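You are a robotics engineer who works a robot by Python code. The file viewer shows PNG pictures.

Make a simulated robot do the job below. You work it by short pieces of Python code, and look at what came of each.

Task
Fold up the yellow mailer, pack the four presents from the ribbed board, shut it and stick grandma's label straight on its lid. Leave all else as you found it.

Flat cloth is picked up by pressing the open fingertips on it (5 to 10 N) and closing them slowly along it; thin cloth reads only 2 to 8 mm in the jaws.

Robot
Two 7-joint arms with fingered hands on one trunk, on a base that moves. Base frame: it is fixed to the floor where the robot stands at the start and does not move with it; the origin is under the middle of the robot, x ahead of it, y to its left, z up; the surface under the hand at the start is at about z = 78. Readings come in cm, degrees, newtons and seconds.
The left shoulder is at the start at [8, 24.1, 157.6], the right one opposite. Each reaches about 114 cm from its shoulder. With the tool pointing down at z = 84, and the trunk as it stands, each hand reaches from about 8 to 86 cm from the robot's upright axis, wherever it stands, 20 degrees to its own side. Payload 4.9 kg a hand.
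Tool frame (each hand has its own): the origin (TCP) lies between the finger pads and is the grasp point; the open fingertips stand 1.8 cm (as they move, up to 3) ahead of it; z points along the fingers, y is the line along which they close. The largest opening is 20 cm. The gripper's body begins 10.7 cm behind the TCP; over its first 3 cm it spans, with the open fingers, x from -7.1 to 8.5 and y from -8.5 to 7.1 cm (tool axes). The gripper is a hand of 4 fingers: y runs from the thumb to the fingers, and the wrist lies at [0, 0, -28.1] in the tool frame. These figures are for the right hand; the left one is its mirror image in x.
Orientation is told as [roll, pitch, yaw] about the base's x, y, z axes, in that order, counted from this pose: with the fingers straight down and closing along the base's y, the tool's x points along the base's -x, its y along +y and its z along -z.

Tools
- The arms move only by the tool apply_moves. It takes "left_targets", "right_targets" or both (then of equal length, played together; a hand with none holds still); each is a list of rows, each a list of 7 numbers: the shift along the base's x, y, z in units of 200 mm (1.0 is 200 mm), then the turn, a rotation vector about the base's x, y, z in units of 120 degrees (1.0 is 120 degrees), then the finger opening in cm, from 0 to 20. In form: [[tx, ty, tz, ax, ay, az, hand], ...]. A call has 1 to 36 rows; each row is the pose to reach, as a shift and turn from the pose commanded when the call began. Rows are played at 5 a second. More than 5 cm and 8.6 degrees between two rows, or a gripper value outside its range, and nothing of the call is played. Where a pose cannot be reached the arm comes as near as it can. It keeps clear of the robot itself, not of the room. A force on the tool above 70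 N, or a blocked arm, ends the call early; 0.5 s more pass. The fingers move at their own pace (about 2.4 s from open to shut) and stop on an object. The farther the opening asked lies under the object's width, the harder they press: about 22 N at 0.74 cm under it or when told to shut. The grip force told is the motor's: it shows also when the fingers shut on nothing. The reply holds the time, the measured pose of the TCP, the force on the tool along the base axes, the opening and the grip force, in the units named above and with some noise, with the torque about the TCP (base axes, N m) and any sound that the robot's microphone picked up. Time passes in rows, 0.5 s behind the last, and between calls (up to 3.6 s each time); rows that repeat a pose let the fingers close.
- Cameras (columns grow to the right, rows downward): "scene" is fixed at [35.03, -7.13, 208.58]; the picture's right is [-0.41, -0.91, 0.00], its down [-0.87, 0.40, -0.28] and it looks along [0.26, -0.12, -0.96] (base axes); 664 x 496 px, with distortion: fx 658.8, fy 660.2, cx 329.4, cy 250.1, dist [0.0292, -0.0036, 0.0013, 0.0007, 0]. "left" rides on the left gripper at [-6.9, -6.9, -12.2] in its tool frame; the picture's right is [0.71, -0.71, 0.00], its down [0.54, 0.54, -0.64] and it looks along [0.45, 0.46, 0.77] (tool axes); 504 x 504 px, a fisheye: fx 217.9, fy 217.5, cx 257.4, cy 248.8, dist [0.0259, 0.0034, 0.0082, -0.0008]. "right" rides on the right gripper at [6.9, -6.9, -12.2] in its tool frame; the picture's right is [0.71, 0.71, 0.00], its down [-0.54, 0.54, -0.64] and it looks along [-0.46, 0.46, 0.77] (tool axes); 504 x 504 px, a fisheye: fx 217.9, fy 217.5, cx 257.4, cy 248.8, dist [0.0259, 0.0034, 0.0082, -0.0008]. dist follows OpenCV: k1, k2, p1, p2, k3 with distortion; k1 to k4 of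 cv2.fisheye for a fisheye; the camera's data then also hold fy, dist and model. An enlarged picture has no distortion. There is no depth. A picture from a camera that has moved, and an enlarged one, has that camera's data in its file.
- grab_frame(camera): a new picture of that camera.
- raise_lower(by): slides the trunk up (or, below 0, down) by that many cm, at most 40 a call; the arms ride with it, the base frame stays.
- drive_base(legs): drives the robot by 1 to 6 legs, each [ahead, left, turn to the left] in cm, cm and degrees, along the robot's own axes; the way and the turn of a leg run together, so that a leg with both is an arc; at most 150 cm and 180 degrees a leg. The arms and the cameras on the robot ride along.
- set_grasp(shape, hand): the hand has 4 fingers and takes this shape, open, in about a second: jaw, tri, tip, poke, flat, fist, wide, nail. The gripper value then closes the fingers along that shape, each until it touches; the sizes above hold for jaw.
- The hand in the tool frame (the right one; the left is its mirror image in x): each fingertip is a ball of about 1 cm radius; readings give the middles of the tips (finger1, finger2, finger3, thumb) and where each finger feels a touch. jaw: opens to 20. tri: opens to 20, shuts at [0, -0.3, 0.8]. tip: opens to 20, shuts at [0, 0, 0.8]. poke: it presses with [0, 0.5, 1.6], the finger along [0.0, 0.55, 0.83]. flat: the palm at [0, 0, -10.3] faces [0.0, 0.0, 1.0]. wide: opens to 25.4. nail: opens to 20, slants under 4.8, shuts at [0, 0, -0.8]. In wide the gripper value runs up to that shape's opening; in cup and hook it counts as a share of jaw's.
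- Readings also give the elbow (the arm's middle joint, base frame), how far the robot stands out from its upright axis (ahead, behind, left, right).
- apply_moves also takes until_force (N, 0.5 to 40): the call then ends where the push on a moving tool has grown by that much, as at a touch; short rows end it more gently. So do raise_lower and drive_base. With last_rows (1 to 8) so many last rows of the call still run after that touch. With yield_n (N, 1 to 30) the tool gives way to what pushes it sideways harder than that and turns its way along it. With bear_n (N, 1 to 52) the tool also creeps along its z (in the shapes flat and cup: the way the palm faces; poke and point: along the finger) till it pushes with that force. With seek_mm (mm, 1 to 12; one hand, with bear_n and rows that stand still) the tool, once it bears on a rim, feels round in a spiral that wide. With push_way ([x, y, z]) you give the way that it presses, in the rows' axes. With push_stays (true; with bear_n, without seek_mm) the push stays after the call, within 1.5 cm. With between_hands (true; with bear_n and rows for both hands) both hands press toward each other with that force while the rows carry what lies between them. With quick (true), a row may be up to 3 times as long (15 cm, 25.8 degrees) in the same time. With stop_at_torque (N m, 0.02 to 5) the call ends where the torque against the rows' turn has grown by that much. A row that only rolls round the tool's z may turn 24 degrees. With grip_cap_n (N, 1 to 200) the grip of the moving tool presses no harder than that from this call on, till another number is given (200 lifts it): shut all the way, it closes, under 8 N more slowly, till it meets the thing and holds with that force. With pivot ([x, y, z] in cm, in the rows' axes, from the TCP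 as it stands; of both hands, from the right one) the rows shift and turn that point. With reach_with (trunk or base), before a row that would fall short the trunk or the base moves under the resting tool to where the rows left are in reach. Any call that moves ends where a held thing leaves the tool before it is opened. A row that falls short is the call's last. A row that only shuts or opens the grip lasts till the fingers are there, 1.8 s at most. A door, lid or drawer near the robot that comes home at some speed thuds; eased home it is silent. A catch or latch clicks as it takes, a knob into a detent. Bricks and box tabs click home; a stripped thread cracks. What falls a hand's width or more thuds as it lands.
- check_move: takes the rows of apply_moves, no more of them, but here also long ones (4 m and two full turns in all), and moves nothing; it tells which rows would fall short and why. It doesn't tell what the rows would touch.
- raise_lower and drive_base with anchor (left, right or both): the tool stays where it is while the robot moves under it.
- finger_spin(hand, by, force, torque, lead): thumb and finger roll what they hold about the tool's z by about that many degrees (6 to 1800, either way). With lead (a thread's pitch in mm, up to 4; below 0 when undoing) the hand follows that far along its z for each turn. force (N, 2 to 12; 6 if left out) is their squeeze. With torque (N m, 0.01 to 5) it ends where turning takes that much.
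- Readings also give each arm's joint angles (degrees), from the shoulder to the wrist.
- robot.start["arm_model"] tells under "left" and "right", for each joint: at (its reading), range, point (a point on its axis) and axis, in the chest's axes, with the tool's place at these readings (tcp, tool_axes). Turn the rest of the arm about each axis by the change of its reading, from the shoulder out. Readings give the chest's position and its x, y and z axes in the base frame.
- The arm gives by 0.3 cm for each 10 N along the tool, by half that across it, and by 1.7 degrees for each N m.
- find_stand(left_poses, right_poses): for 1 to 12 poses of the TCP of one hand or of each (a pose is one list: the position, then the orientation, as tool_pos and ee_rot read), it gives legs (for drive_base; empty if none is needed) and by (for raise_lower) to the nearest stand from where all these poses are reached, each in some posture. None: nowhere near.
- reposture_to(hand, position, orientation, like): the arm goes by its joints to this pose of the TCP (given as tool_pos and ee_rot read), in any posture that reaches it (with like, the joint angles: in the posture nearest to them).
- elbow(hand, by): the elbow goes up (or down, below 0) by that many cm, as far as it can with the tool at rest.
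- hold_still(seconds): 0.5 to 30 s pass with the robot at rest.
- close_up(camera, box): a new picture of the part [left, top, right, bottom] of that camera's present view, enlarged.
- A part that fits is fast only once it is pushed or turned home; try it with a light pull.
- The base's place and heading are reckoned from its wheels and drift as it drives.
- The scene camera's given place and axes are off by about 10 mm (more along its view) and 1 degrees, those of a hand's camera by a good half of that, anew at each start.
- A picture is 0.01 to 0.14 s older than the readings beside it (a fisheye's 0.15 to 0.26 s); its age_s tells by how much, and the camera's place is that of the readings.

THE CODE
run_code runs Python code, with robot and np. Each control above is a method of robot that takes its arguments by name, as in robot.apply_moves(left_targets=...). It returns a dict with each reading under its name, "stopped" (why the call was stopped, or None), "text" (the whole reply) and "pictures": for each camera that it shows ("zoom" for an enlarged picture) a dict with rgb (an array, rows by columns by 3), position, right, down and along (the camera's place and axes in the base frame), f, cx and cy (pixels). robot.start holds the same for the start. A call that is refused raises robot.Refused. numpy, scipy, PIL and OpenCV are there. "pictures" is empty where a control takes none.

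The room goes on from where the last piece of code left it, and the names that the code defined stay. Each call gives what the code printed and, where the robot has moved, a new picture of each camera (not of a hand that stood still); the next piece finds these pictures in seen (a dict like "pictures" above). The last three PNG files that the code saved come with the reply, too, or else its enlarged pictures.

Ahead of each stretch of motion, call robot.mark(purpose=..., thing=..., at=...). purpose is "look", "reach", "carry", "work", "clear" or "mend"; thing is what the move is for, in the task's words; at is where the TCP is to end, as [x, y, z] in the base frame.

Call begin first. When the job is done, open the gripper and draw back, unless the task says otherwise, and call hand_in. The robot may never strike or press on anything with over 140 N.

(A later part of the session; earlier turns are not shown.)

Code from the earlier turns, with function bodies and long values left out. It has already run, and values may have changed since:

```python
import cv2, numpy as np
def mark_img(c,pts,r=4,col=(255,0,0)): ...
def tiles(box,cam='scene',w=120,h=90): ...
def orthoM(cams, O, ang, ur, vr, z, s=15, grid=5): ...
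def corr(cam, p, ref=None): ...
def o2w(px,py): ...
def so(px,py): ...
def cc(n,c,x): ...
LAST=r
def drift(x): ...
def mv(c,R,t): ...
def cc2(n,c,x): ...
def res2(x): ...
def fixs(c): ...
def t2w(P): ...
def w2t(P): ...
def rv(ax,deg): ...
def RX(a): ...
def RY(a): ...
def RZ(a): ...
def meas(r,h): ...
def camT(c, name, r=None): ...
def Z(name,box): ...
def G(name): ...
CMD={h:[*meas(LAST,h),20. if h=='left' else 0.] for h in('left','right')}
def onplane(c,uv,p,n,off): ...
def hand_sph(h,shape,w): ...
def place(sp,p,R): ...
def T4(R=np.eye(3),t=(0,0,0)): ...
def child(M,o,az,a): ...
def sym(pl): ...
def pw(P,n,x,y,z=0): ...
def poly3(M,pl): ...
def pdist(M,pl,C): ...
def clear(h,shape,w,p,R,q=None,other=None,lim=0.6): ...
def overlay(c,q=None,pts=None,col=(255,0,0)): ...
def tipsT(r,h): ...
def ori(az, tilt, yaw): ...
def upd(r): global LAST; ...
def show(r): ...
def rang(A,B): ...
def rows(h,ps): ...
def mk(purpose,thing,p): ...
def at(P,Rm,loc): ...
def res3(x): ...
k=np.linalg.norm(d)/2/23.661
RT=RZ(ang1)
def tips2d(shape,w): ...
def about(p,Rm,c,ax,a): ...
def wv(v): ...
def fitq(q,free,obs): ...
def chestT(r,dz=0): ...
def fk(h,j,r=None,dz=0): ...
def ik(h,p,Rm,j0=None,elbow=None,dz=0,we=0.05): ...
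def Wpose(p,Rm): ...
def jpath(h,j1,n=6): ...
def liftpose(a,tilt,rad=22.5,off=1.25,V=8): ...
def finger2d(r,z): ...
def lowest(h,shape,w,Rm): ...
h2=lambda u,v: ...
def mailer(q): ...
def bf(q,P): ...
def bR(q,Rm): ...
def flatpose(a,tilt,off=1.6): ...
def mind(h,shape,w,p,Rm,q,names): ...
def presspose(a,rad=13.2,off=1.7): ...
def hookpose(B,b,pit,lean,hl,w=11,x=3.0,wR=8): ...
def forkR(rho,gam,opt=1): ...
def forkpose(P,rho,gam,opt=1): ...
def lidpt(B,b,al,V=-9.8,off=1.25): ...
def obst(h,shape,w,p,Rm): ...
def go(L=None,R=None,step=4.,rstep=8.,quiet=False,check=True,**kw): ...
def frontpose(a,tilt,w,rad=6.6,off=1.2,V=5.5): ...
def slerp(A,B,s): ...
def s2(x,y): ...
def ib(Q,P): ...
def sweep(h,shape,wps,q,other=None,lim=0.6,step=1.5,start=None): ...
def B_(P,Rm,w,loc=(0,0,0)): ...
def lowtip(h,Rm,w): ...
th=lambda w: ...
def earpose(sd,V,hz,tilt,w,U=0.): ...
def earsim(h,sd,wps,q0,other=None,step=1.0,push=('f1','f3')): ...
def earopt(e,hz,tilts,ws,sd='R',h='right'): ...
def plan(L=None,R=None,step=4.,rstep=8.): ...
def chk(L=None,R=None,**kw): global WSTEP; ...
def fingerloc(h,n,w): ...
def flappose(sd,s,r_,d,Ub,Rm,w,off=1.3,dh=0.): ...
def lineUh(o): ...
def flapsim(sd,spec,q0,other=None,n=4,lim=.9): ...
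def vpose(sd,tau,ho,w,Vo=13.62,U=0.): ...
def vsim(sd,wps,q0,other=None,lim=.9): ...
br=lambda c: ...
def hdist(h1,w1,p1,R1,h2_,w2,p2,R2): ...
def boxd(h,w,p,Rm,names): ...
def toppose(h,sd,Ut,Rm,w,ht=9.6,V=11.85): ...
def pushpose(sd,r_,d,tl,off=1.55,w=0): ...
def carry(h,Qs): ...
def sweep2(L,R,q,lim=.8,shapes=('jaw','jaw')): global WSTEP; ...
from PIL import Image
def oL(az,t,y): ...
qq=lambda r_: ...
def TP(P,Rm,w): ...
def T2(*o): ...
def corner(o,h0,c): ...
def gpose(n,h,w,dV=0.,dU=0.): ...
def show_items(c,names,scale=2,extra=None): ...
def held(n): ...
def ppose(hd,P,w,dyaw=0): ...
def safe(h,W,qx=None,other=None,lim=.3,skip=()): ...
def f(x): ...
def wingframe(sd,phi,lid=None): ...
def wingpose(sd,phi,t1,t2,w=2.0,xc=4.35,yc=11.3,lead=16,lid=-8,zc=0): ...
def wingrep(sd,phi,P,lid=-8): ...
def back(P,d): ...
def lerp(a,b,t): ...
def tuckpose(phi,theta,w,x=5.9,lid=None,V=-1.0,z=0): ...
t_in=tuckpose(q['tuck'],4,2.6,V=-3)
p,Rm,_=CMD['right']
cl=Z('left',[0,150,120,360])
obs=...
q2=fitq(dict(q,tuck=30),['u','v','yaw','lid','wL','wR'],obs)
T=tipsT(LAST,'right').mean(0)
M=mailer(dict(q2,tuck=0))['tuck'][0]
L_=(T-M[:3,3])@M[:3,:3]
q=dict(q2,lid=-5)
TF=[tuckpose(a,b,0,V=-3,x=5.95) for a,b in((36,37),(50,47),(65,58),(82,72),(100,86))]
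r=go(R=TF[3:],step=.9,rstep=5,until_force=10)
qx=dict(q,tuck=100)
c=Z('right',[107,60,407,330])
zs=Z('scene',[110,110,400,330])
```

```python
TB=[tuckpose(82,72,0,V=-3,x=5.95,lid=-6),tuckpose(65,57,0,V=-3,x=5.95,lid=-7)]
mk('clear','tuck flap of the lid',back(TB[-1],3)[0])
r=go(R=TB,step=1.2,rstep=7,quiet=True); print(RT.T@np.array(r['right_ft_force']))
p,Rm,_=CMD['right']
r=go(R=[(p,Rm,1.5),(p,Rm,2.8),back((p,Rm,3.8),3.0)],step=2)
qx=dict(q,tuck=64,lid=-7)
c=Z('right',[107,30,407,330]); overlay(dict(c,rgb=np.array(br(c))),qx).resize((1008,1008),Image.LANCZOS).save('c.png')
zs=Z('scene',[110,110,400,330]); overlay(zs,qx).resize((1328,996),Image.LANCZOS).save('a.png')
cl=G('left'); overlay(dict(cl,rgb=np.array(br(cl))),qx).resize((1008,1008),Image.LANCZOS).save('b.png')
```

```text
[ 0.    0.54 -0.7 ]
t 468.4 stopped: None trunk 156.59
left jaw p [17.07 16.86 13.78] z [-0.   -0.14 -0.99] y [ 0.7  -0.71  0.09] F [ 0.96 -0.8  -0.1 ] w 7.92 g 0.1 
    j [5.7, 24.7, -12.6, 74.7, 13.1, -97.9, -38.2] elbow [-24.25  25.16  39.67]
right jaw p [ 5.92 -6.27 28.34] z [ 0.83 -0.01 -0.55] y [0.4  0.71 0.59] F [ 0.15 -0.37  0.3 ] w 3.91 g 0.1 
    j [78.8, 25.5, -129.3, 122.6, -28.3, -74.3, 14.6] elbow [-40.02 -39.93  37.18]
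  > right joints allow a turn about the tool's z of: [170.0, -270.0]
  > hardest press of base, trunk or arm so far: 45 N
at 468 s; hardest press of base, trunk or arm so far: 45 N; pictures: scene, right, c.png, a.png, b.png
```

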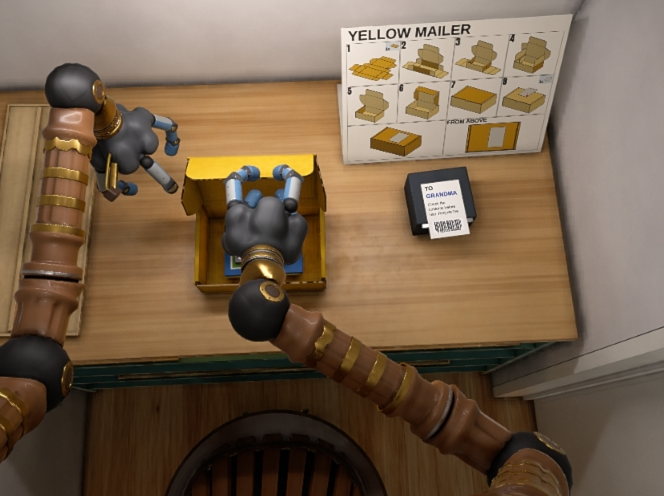

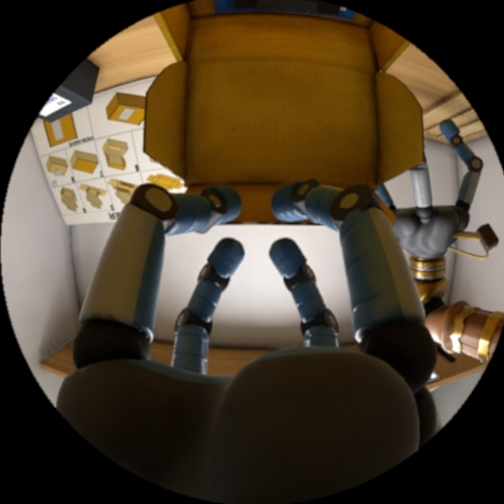

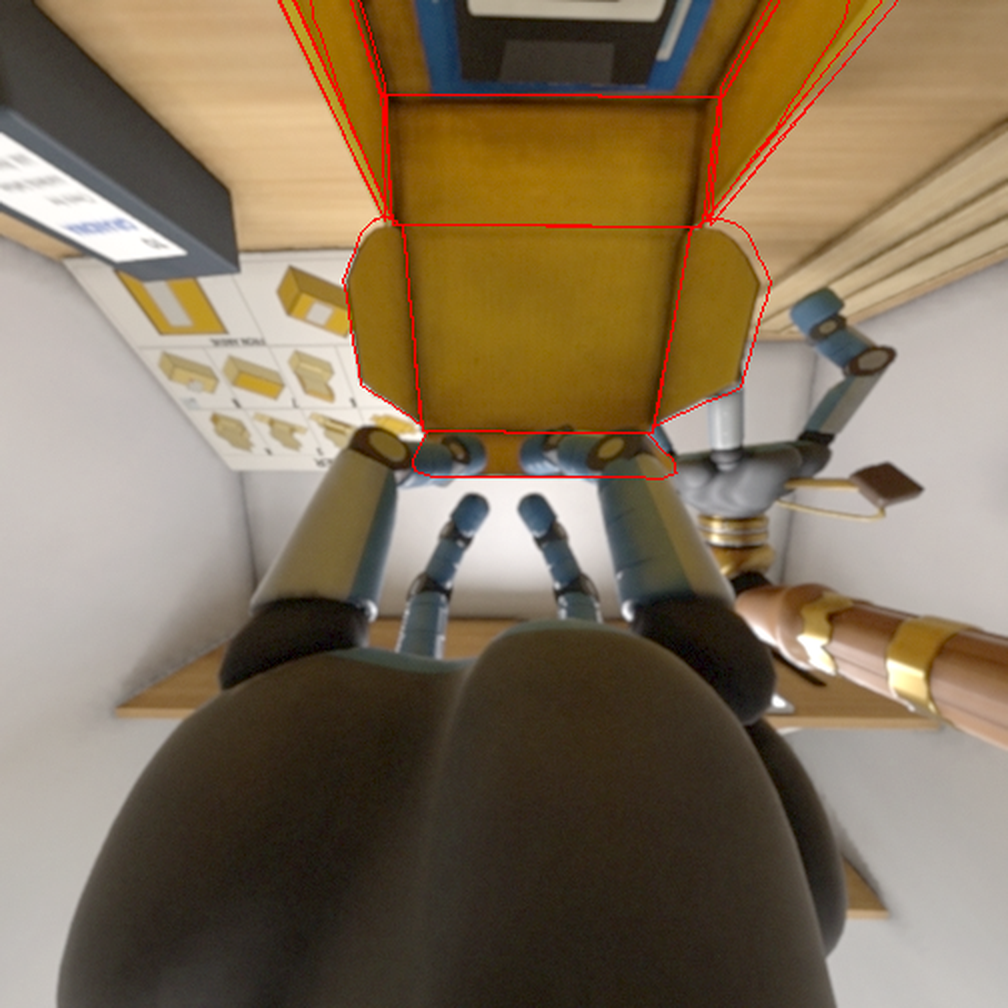

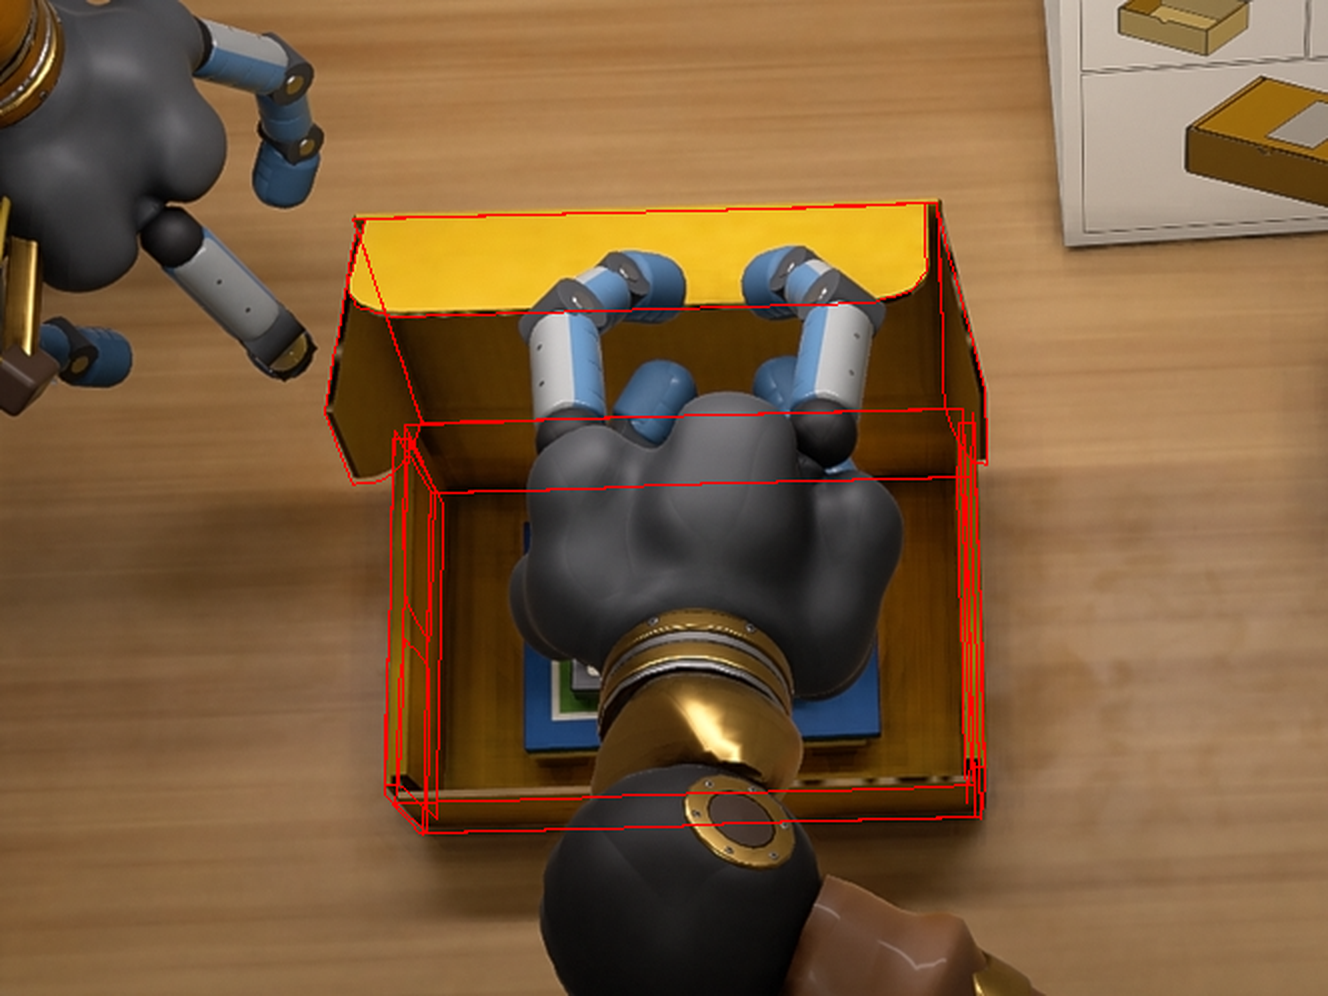

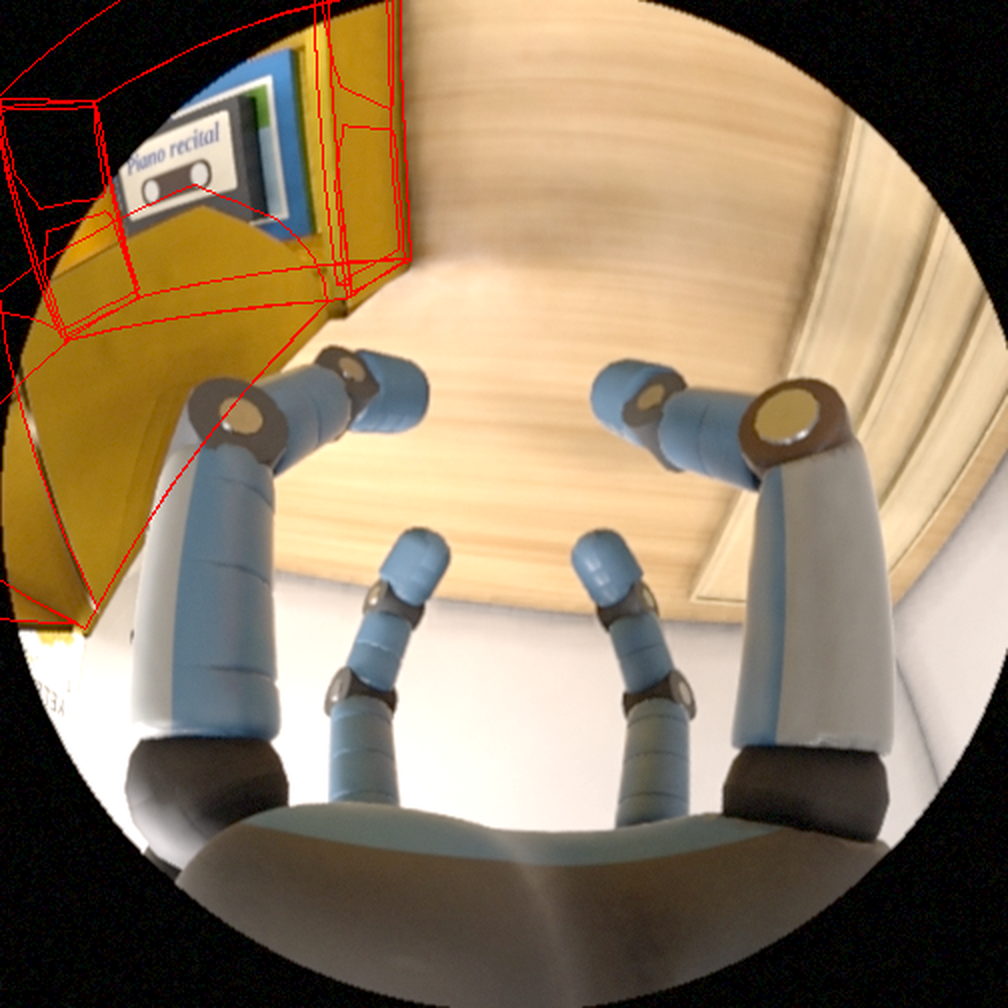

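```python
c1=Z('right',[140,0,440,200]); br(c1).resize((1008,1008),Image.LANCZOS).save('c.png')
c2=Z('left',[90,60,230,200]); br(c2).resize((1008,1008),Image.LANCZOS).save('b.png')
Image.fromarray(zs['rgb']).resize((1328,996),Image.LANCZOS).save('a.png')
```

```text
at 468 s; hardest press of base, trunk or arm so far: 45 N; pictures: c.png, b.png, a.png
```

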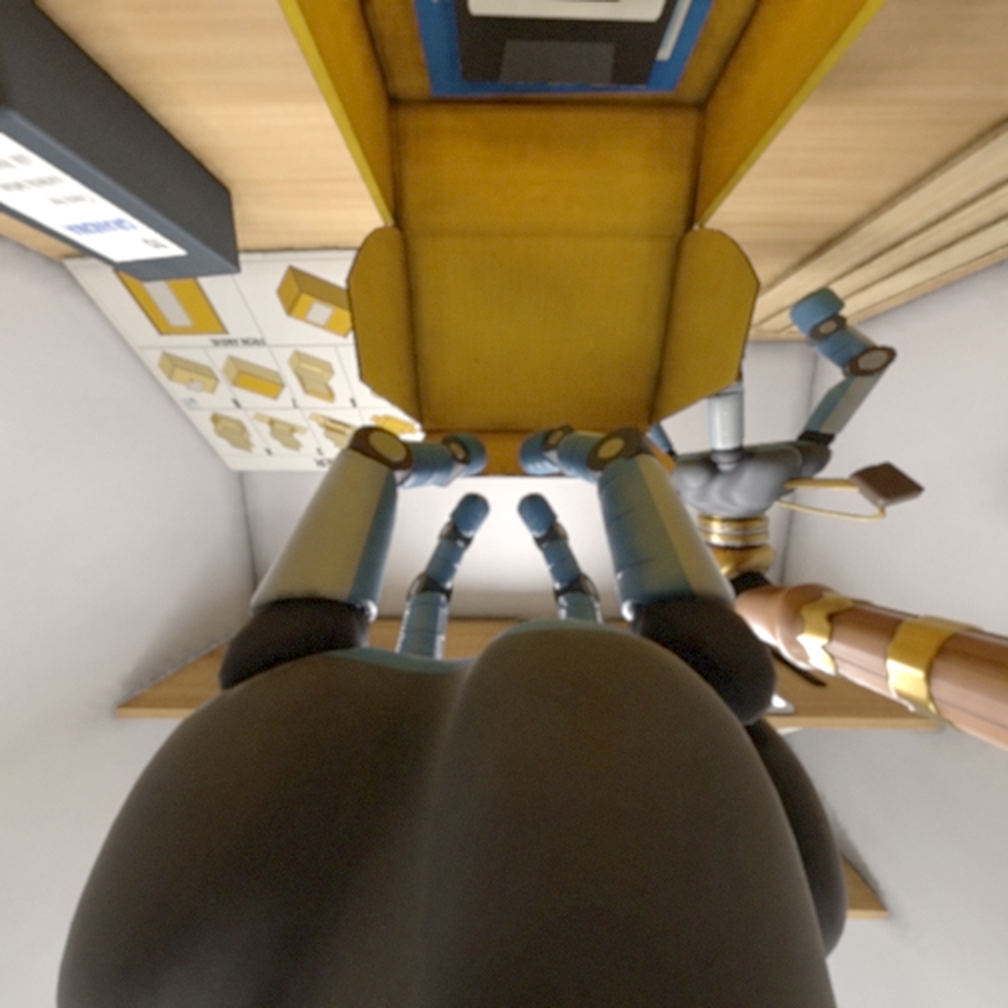

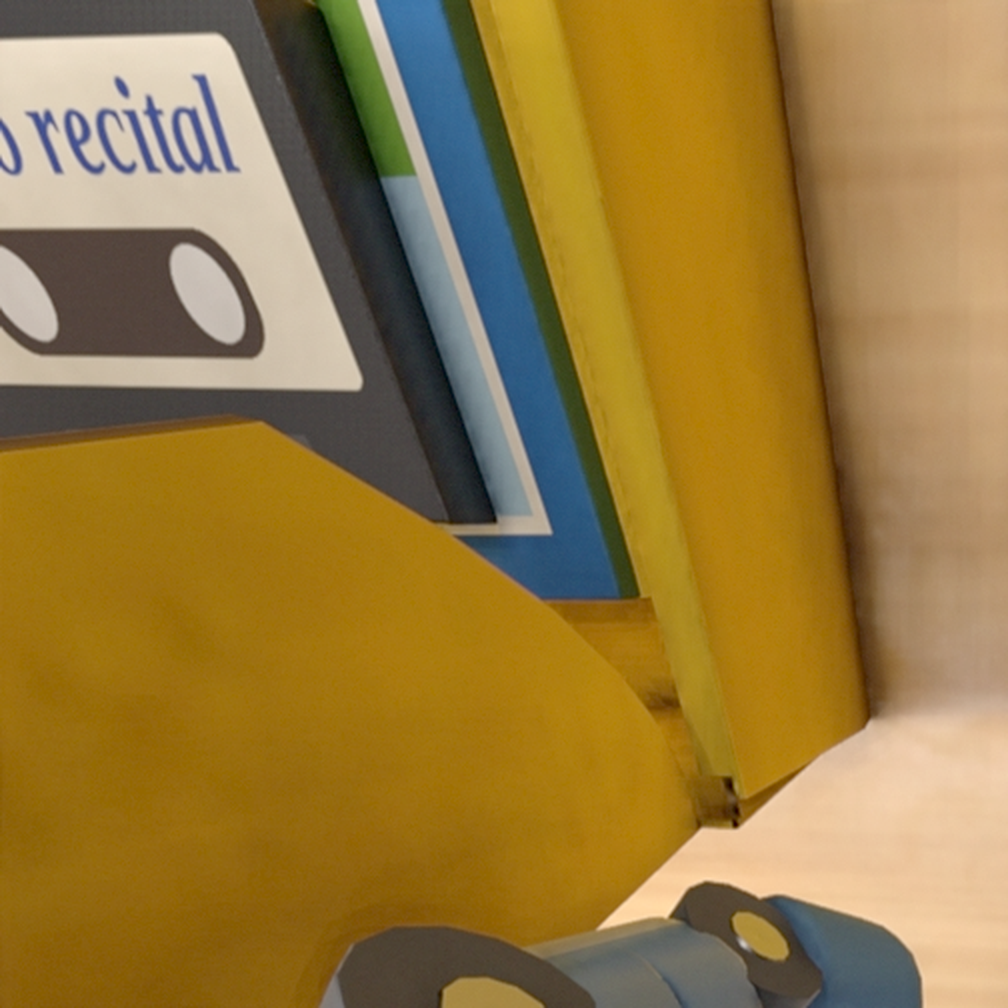

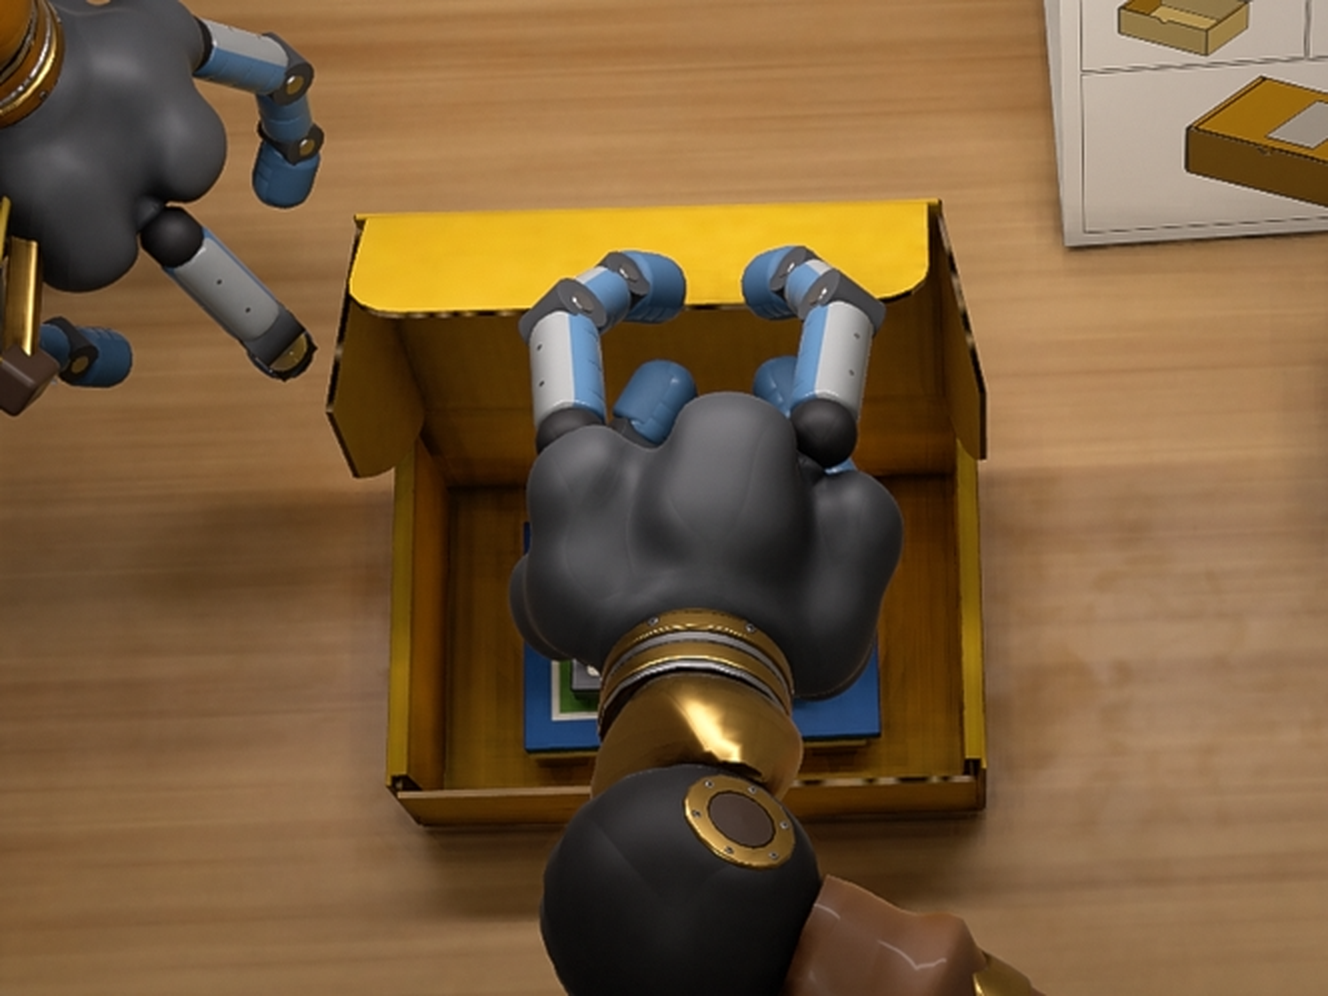

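```python
obs=[(zs,('sL',7.97,8.15),h2(388,786)),(zs,('sR',7.97,-8.15),h2(988,769)),(zs,('sL',0,8.15),h2(419,827)),(zs,('sR',0,-8.15),h2(986,808)),(zs,('F',7.87,-12.2),h2(399,793)),(zs,('F',7.87,12.2),h2(976,778)),(zs,('wL',6.95,-12.5),h2(329,411)),(zs,('wL',6.95,-6.8),h2(355,476)),(zs,('wR',6.95,6.8),h2(984,458)),
(zs,('lid',15.6,11.4),h2(355,217)),(zs,('lid',15.6,-11.4),h2(941,201)),(zs,('tuck',7.3,8.9),h2(393,316)),
(c1,('lid',15.6,11.4),h2(652,428)),(c1,('lid',15.6,-11.4),h2(422,430)),(c1,('wR',6.95,12.5),h2(361,382)),(c1,('wR',6.95,6.8),h2(347,284)),(c1,('wL',6.95,-6.8),h2(760,288)),(c1,('wL',6.95,-12.5),h2(738,382)),(c1,('lid',0,11.4),h2(684,237)),(c1,('lid',0,-11.4),h2(405,233)),
(c2,('sL',0,-8.15),h2(868,724)),(c2,('sL',7.97,-8.15),h2(742,797)),(c2,('B',7.87,12.2),h2(737,826)),(c2,('wL',6.95,-6.8),h2(250,418))]
q=fitq(dict(q,tuck=64,lid=-7),['u','v','yaw','lid','wL','wR','tuck','B','F'],obs); Q={x_:q[x_] for x_ in('u','v','yaw')}
def qa(al,phi,**kw): return dict(q,lid=180-q['B']-al,tuck=phi,**kw)
WR_=7.9; rr=WR_/2+1; locN=np.array([rr/2,-rr/2,.8]); locP=np.array([-rr/2,rr/2,.8]); VR=-1.0
def ridge(al,phi,thmin,xn=5.2,off=1.25,gap=0.,show_=True):
    P=mailer(qa(al,phi)); N=ib(Q,pw(P,'tuck',xn,0,-off)); N[1]=VR; M=P['lid'][0]
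    def dP(th):
        p,Rm,_=B_(N,ori(0,th,-45),WR_,locN); L_=(p+Rm@locP-M[:3,3])@M[:3,:3]; return L_
    th=thmin
    while th<80 and -dP(th)[2]<off+gap and dP(th)[0]<15.6: th+=.25
    W_=B_(N,ori(0,th,-45),WR_,locN)
    if show_: print(al,phi,'th',th,'P',dP(th)[[0,2]].round(2),'N',N.round(1),'tip',ib(Q,pw(P,'tuck',7.3*k,0))[[0,2]].round(2),[s for s in clear('right','jaw',WR_,W_[0],W_[1],qa(al,phi),None,.5) if 'tip' not in s])
    return W_
al0=180-q['B']-q['lid']; print('alpha0',al0,'F top',ib(Q,pw(mailer(q),'F',7.87*k,0)).round(2))
RG=[ridge(al0,q['tuck'],10)]+[ridge(a,b,c_) for a,b,c_ in((92,68,10),(80,76,8),(66,85,5),(52,93,5),(42,97,5),(34,98,5),(28,98,5),(23,97,5))]
```

```text
{'u': 3.51, 'v': -3.08, 'yaw': -0.95, 'lid': -2.11, 'wL': 80.07, 'wR': 77.53, 'tuck': 63.23, 'B': 84.56, 'F': 85.93} rms 1.26
alpha0 97.54827991148159 F top [-8.51  0.    7.85]
97.54827991148159 63.23369420091009 th 10 P [20.99 -2.59] N [ 7.1 -1.  27.1] tip [ 4.76 27.22] []
92 68 th 10 P [19.98 -2.49] N [ 5.  -1.  26.5] tip [ 2.64 26.21] []
80 76 th 8 P [17.65 -2.25] N [ 0.9 -1.  24.7] tip [-1.18 23.55] []
66 85 th 5 P [14.84 -1.55] N [-2.9 -1.  21.4] tip [-4.4 19.6] []
52 93 th 16.5 P [13.83 -1.25] N [-5.5 -1.  17.5] tip [-6.24 15.28] []
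42 97 th 27.75 P [13.6  -1.25] N [-6.8 -1.  14.6] tip [-6.9  12.27] []
34 98 th 36.0 P [13.54 -1.25] N [-7.5 -1.  12.4] tip [-7.25 10.  ] []
28 98 th 42.0 P [13.54 -1.25] N [-7.9 -1.  10.6] tip [-7.39  8.32] []
23 97 th 46.75 P [13.6  -1.25] N [-8.1 -1.   9.2] tip [-7.49  6.95] []
at 468 s; hardest press of base, trunk or arm so far: 45 N; pictures: none, as the robot has not moved
```

```python
RG=[ridge(al0,q['tuck'],12,off=1.9,show_=False)]+[ridge(a,b,c_,show_=False) for a,b,c_ in((92,68,11),(86,72,10),(80,76,8),(73,80.5,6.5),(66,85,5))]
p,Rm,w=CMD['right']
Wr=[B_([4.5,-2.5,30.5],ori(0,40,-45),6,(0,0,.8)),(RG[0][0]+[-.6,0,1.6],bR(Q,ori(0,18,-45)),7.9),RG[0]]
sweep('right','jaw',Wr,q,('left','jaw',8,*CMD['left'][:2]),lim=1.0); safe('right',Wr,lim=.3)
chk(R=Wr+RG[1:])
mk('reach','lid',RG[0][0])
r=go(R=Wr,step=[2.5,3,1.5],grip_cap_n=200,quiet=True); print(r['right_opening'],r.get('right_touch'))
mk('work','lid',RG[-1][0])
r=go(R=RG[1:],step=1.0,until_force=8)
qx=qa(66,85)
c=Z('right',[57,0,457,330]); overlay(dict(c,rgb=np.array(br(c))),qx).resize((1008,1008),Image.LANCZOS).save('c.png')
zs=Z('scene',[110,110,400,330]); overlay(zs,qx).resize((1328,996),Image.LANCZOS).save('a.png')
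cl=Z('left',[40,30,230,220]); overlay(dict(cl,rgb=np.array(br(cl))),qx).resize((1008,1008),Image.LANCZOS).save('b.png')
```

```text
0 [ 7.5 -5.6 31.1] 6 []
1 [13.6 -4.3 30.8] 7.9 ['tuck/f1tip 0.5']
2 [14.2 -4.3 29.2] 7.9 ['tuck/f1tip 0.8']
every row is in reach
8.02 [[4.93, 0.37, 1.96], None, None, [-0.57, -5.17, 1.92]]
t 475.7 stopped: stopped in row 13 (right hand): the force on the tool changed by as much as was asked; the commanded pose now lies on the row's line, as far along as the tool got trunk 156.5
left jaw p [17.   17.03 13.77] z [-0.   -0.14 -0.99] y [ 0.7  -0.71  0.1 ] F [0.33 0.24 1.2 ] w 7.92 g 0.0 
    j [5.7, 24.6, -12.6, 74.9, 13.1, -98.0, -38.1] elbow [-24.42  25.25  39.67]
right jaw p [ 6.28 -4.23 24.96] z [ 0.12  0.   -0.99] y [0.71 0.69 0.09] F [-0.75 -0.83  3.  ] w 7.89 g 0.0 
    j [27.4, 25.3, -63.5, 105.5, 19.6, -109.8, -1.2] elbow [-26.24 -30.45  38.79]
  > right_touch: [[4.92, 0.42, 2.0], [-0.13, 4.86, 2.04], [-4.73, -0.06, 1.95], -]
  > right joints allow a turn about the tool's z of: [190.0, -220.0]
  > hardest press of base, trunk or arm so far: 45 N
  > stopped in row 13 (right hand): the force on the tool changed by as much as was asked; the commanded pose now lies on the row's line, as far along as the tool got
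at 476 s; hardest press of base, trunk or arm so far: 45 N; pictures: scene, right, c.png, a.png, b.png
```

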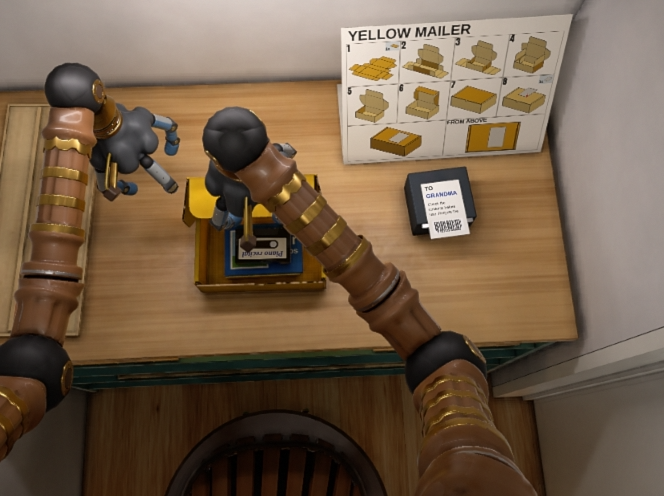

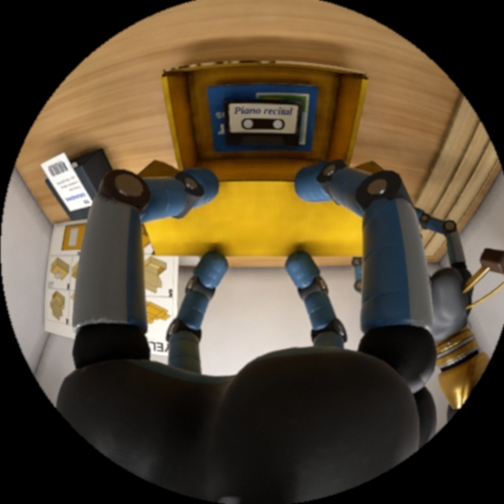

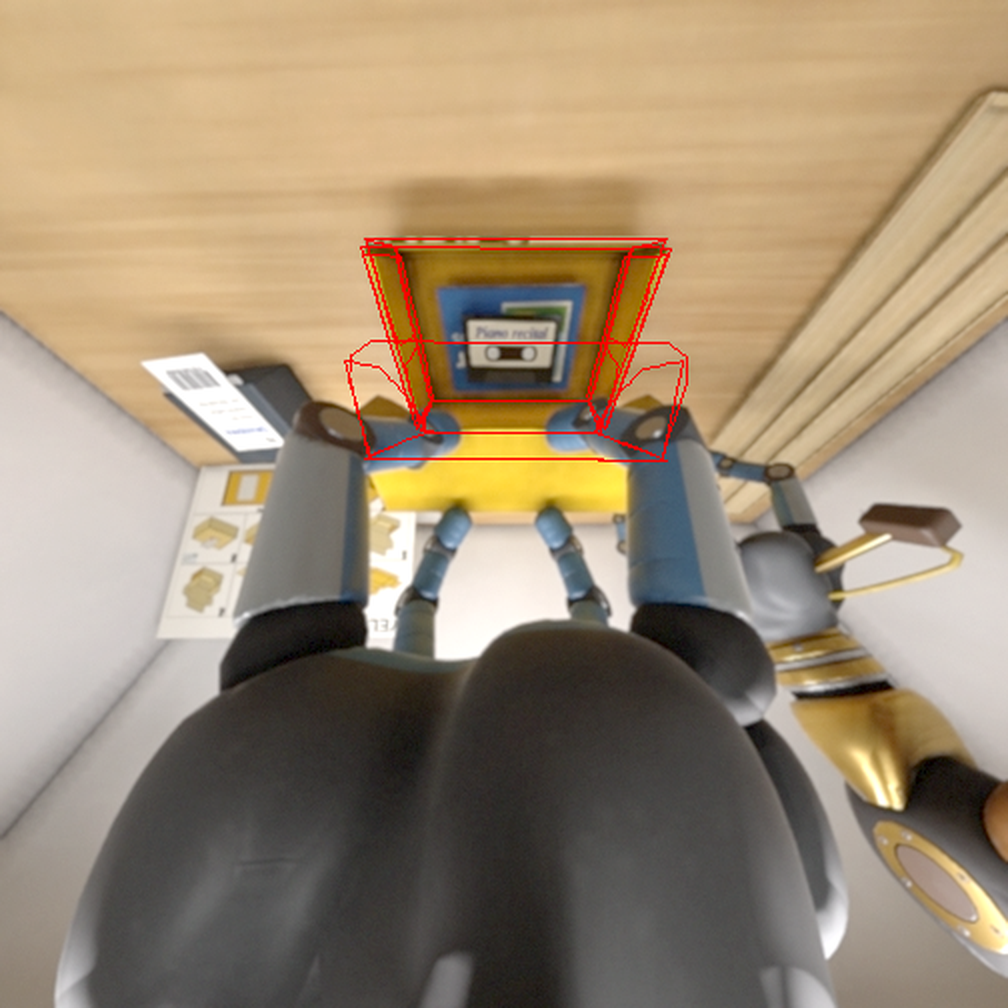

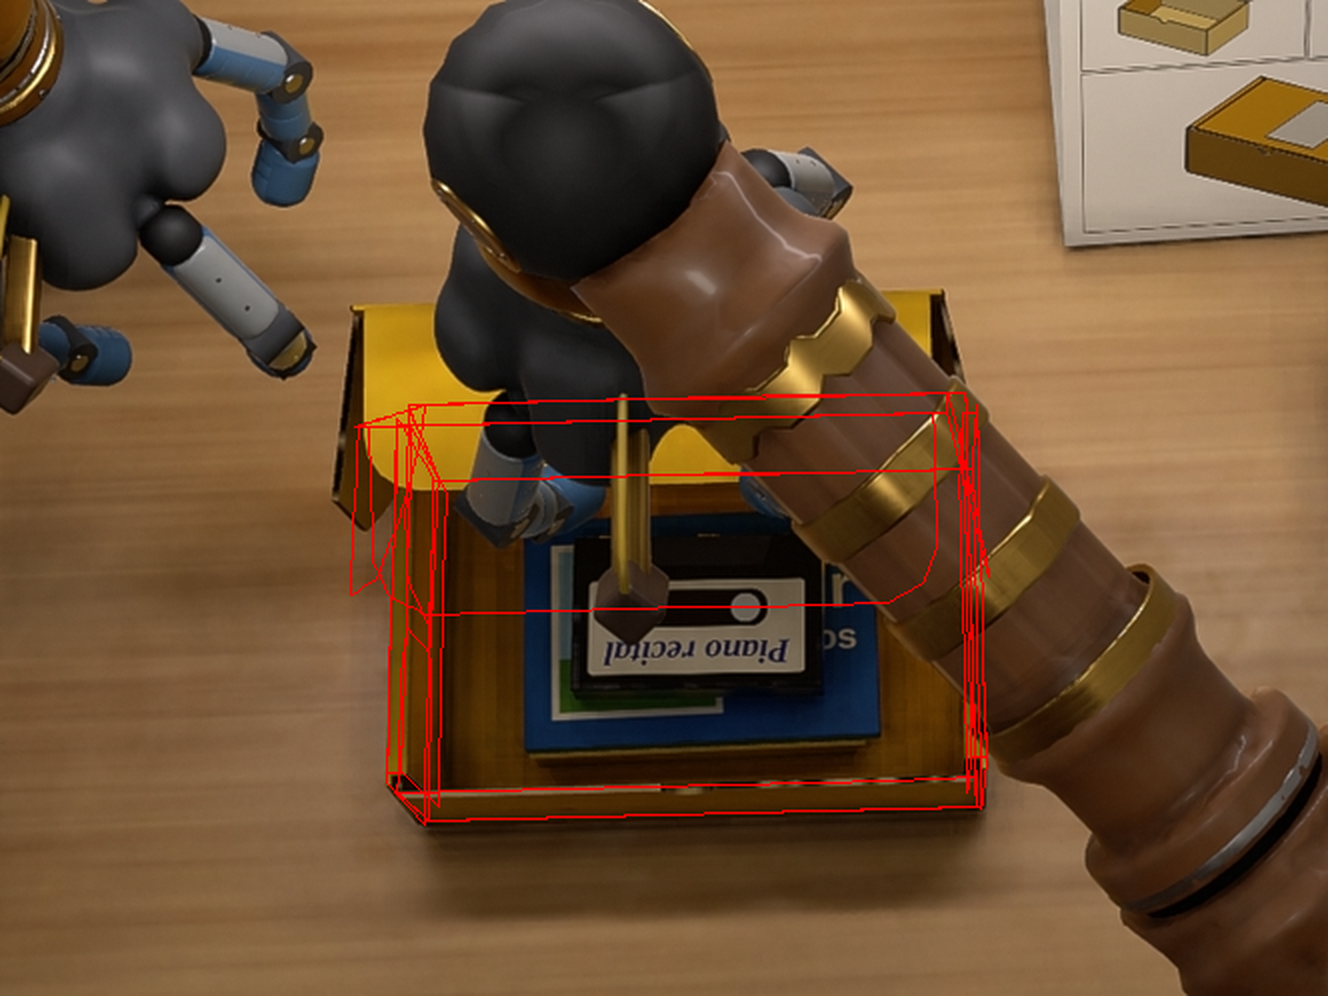

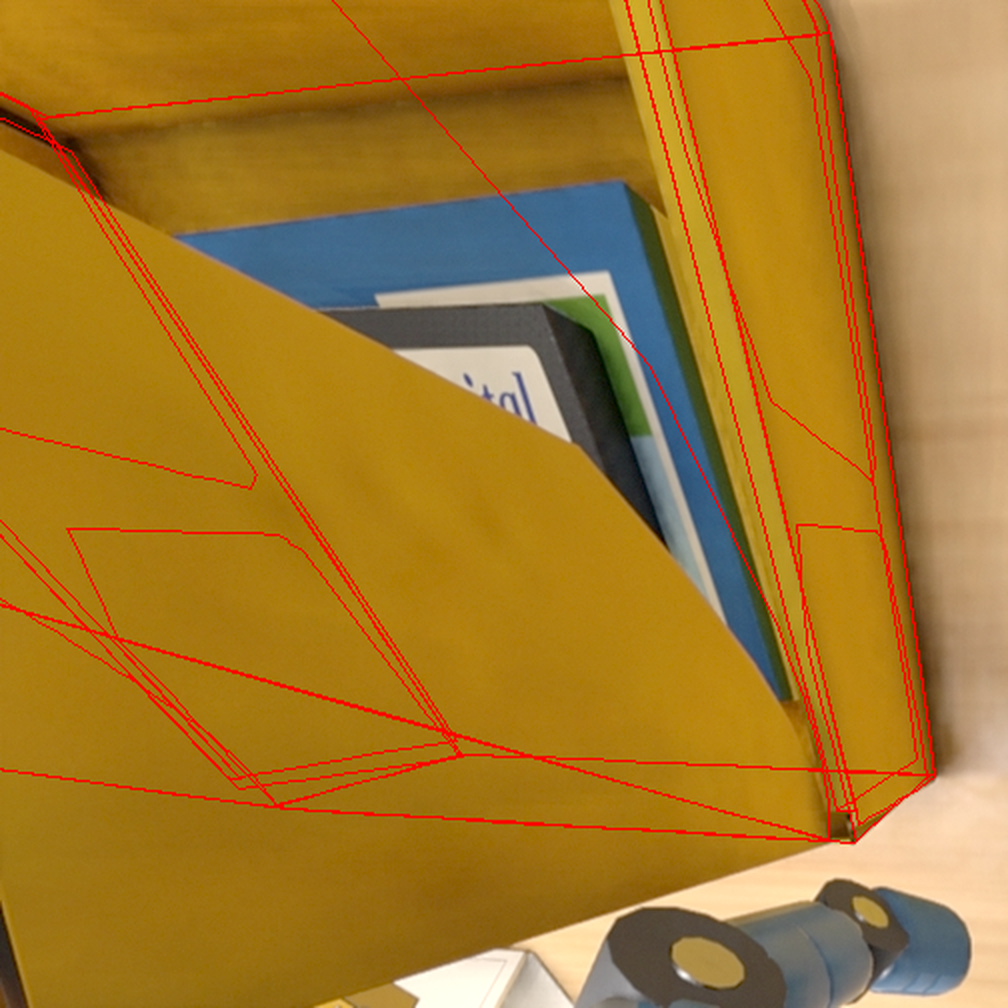

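```python
c2=Z('left',[145,120,195,170]); br(c2).resize((1008,1008),Image.LANCZOS).save('b.png')
c1=Z('right',[130,110,380,280]); br(c1).resize((1008,1008),Image.LANCZOS).save('c.png')
obs=[(zs,('lid',15.6,11.4),h2(351,307)),(zs,('lid',15.6,-11.4),h2(945,290)),(zs,('wL',6.95,-12.5),h2(333,497)),(zs,('wL',6.95,-6.8),h2(362,530)),(zs,('tuck',7.3,8.9),h2(415,490)),(cl,('wL',6.95,-6.8),h2(575,445)),(cl,('B',7.87,12.2),h2(853,842))]
q3=fitq(dict(q,lid=12,tuck=85),['lid','tuck','wL','B'],obs); print(180-q3['B']-q3['lid'])
T=tipsT(LAST,'right'); M=mailer(q3)['tuck'][0]; print(((T-M[:3,3])@M[:3,:3]).round(2)); M=mailer(q3)['lid'][0]; print(((T-M[:3,3])@M[:3,:3]).round(2))
print(LAST['right_ft_force'],LAST.get('right_moment'),[kk for kk in LAST if 'right' in kk])
```

```text
{'lid': 11.22, 'tuck': 89.74, 'wL': 79.21, 'B': 85.2} rms 0.74
83.58467427983584
[[ 7.36  2.43 -1.28]
 [ 0.42  2.36 -1.5 ]
 [ 0.37 -4.54 -1.44]
 [ 7.36 -4.59 -1.35]]
[[16.73  2.43  7.35]
 [16.92  2.36  0.42]
 [16.86 -4.54  0.36]
 [16.81 -4.59  7.36]]
[-1.0, -0.5, 3.0] [0.04, -0.07, 0.03] ['right_tool_pos', 'right_ee_rot', 'right_ft_force', 'right_moment', 'right_opening', 'right_grasp_force', 'right_shape', 'right_fingertips', 'right_touch', 'right_joint angles', 'right_elbow', "right joints allow a turn about the tool's z of", 'stopped in row 13 (right hand)']
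at 476 s; hardest press of base, trunk or arm so far: 45 N; pictures: b.png, c.png
```

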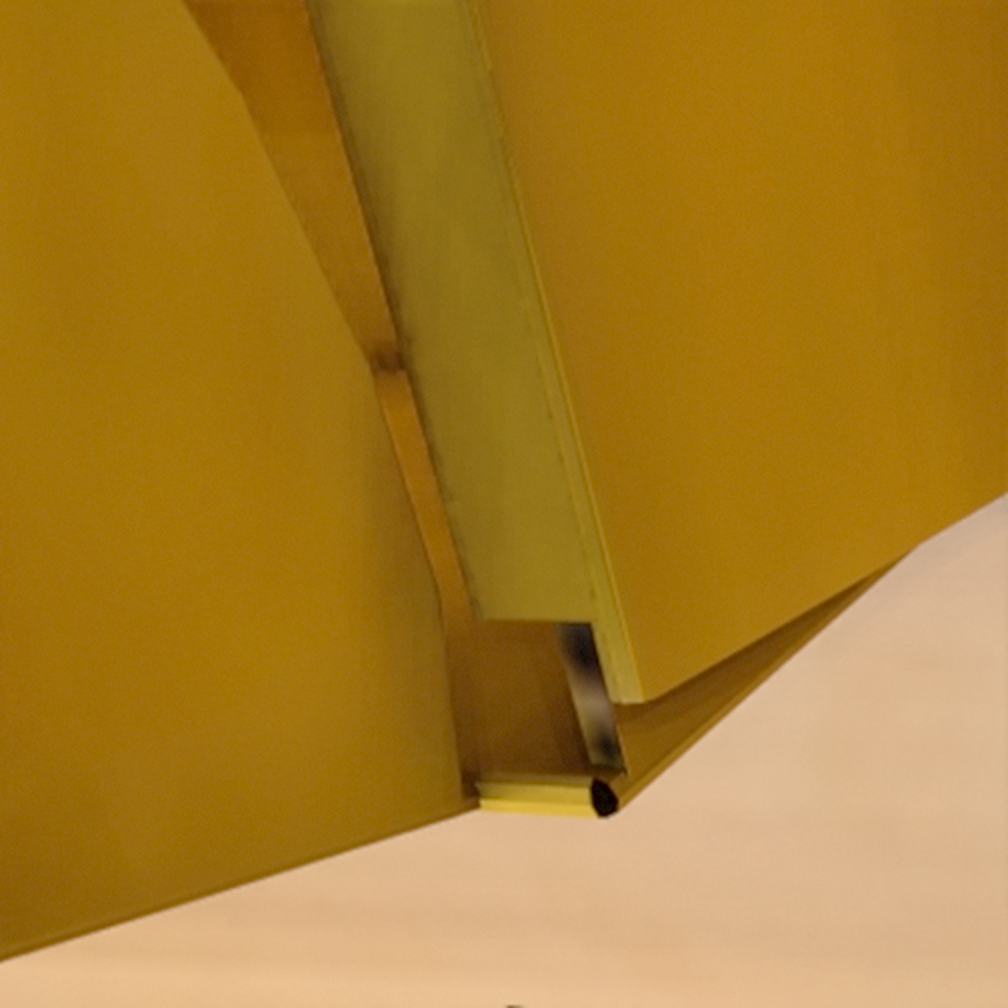

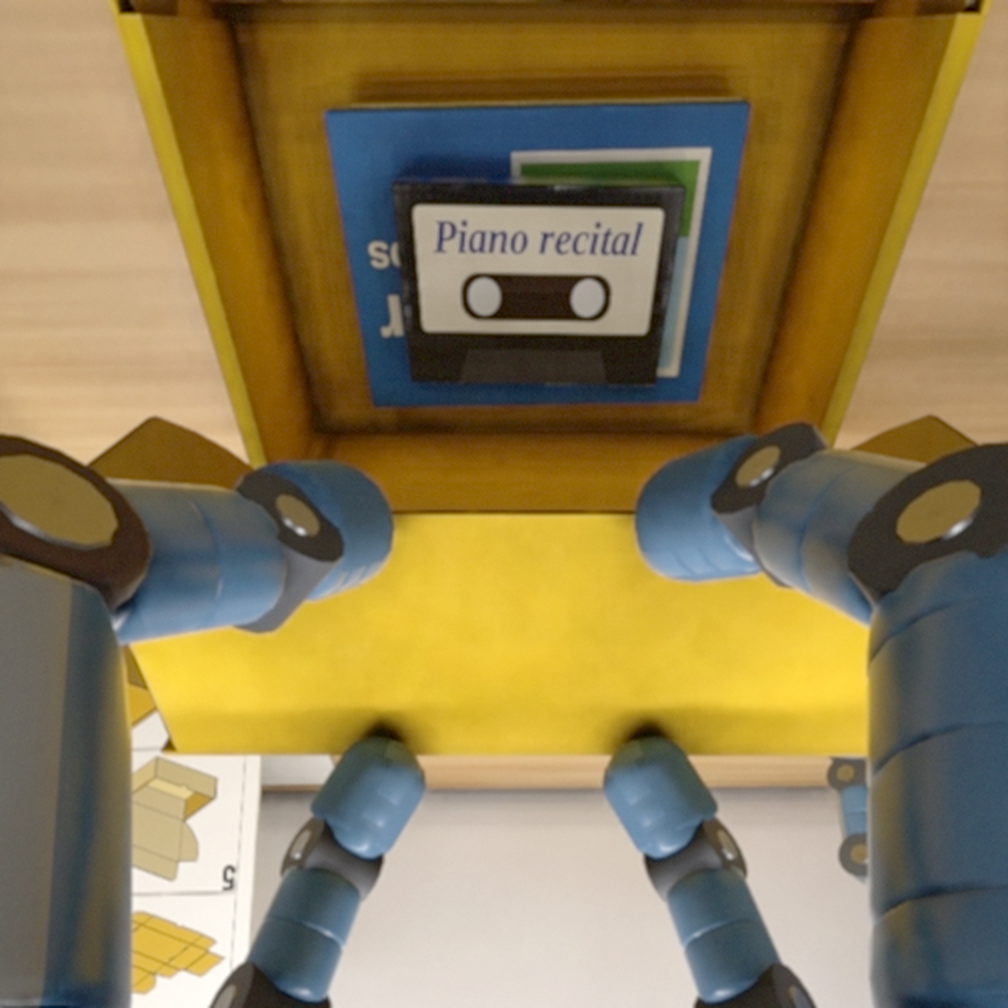

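```python
q.update(B=q3['B'],lid=q3['lid'],tuck=q3['tuck'],wL=79.3)
wl=8.0; rl=wl/2+1; locf1=fingerloc('left','f1',wl)
def lpush(al,off,y=13.0,V=6.5,t=28):
    P=mailer(qa(al,85)); c=ib(Q,pw(P,'lid',y,0,-off)); c[1]=V; return B_(c,ori(-90,t,-135),wl,locf1)
LP=[B_([14.5,15,17.5],ori(-90,20,-135),8,(0,0,.8)),lpush(83.6,2.4),lpush(83.6,1.0),lpush(74,1.0)]
oth=('right','jaw',7.9,*CMD['right'][:2])
sweep('left','jaw',LP,[qa(83.6,90)]*3+[qa(74,79)],oth,lim=1.5)
for x_ in LP: print(hdist('left',8,x_[0],x_[1],'right',7.9,*CMD['right'][:2]))
def ridge2(al,phi,xmax=6.0,thmin=2.,rad=1.2):
    P=mailer(qa(al,phi)); M=P['lid'][0]; Lk=15.6*k
    def D(xn,th):
        N=ib(Q,pw(P,'tuck',xn,0,-1.28)); N[1]=VR; W_=B_(N,ori(0,th,-45),WR_,locN); L_=(W_[0]+W_[1]@locP-M[:3,3])@M[:3,:3]
        return np.hypot(max(L_[0]-Lk-.09,0),-L_[2]-.09)-rad+.09,W_,L_,N
    xn=5.2; th=thmin
    while D(xn,th)[0]>0 and xn<xmax+.4: xn+=.02
    while D(xn,th)[0]<0 and th<80: th+=.2
    d,W_,L_,N=D(xn,th); print(al,phi,'xn %.2f th %.1f'%(xn,th),'P',L_[[0,2]].round(2),'N',N.round(1),'tip',ib(Q,pw(P,'tuck',7.3*k,0))[[0,2]].round(2)); return W_
RG=[ridge2(a,b) for a,b in((74,90),(67,91),(60,92),(52,93),(43,95),(35,96))]
j=None
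for P in RG: j,e,el=ik('right',P[0],P[1],j0=j); print(j.round(0),e.round(2))
print(ib(Q,CMD['right'][0]),ib(Q,RG[0][0]))
chk(L=LP); chk(R=RG)
```

```text
0 [18.3 11.9 18.3] 8 ['lid/f11 0.8', 'wL/f11 0.9', 'tuck/f11 1.1']
1 [16.8  6.7 20.1] 8.0 ['lid/f12 0.7', 'tuck/f12 0.7', 'wL/f11 1.2', 'hand f11/f21 1.3']
2 [15.4  6.7 19.9] 8.0 ['lid/f12 -0.7', 'tuck/f12 -0.6', 'wL/thtip 0.5', 'hand f11/f21 1.5']
3 [13.2  6.8 19.7] 8.0 ['lid/f12 -0.4', 'tuck/f12 -0.3', 'wL/thtip 0.4', 'hand f11/f21 2.0']
(np.float64(6.2825086581366065), 'f11', 'f21')
(np.float64(1.3418969199042614), 'f11', 'f21')
(np.float64(1.527901860482558), 'f11', 'f21')
(np.float64(2.4138196234424054), 'f11', 'f22')
74 90 xn 5.60 th 2.4 P [15.05 -1.2 ] N [-1.4 -1.  22.4] tip [-2.58 20.71]
67 91 xn 5.32 th 2.2 P [14.12 -1.2 ] N [-2.8 -1.  21.1] tip [-4.01 19.13]
60 92 xn 5.20 th 7.0 P [13.78 -1.2 ] N [-4.2 -1.  19.6] tip [-5.22 17.4 ]
52 93 xn 5.20 th 15.4 P [13.74 -1.2 ] N [-5.6 -1.  17.6] tip [-6.33 15.29]
43 95 xn 5.20 th 25.2 P [13.64 -1.21] N [-6.9 -1.  15.1] tip [-7.11 12.7 ]
35 96 xn 6.42 th 2.0 P [10.43  2.31] N [-8.3 -1.  11.7] tip [-7.52 10.41]
[  26.   26.  -62.  101.   23. -110.   -1.] 0.0
[  27.   24.  -63.  102.   21. -110.   -2.] 0.0
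[  33.   19.  -68.  106.   14. -107.   -4.] 0.0
[  39.    4.  -69.  112.   -4. -100.  -15.] 0.0
[ 34. -13. -56. 115. -19. -83. -27.] 0.0
[ 86. -25. -90. 100. -25. -97. -45.] 0.0
[ 2.81 -1.09 24.87] [ 2.09 -1.   23.33]
every row is in reach
every row is in reach
at 476 s; hardest press of base, trunk or arm so far: 45 N; pictures: scene
```

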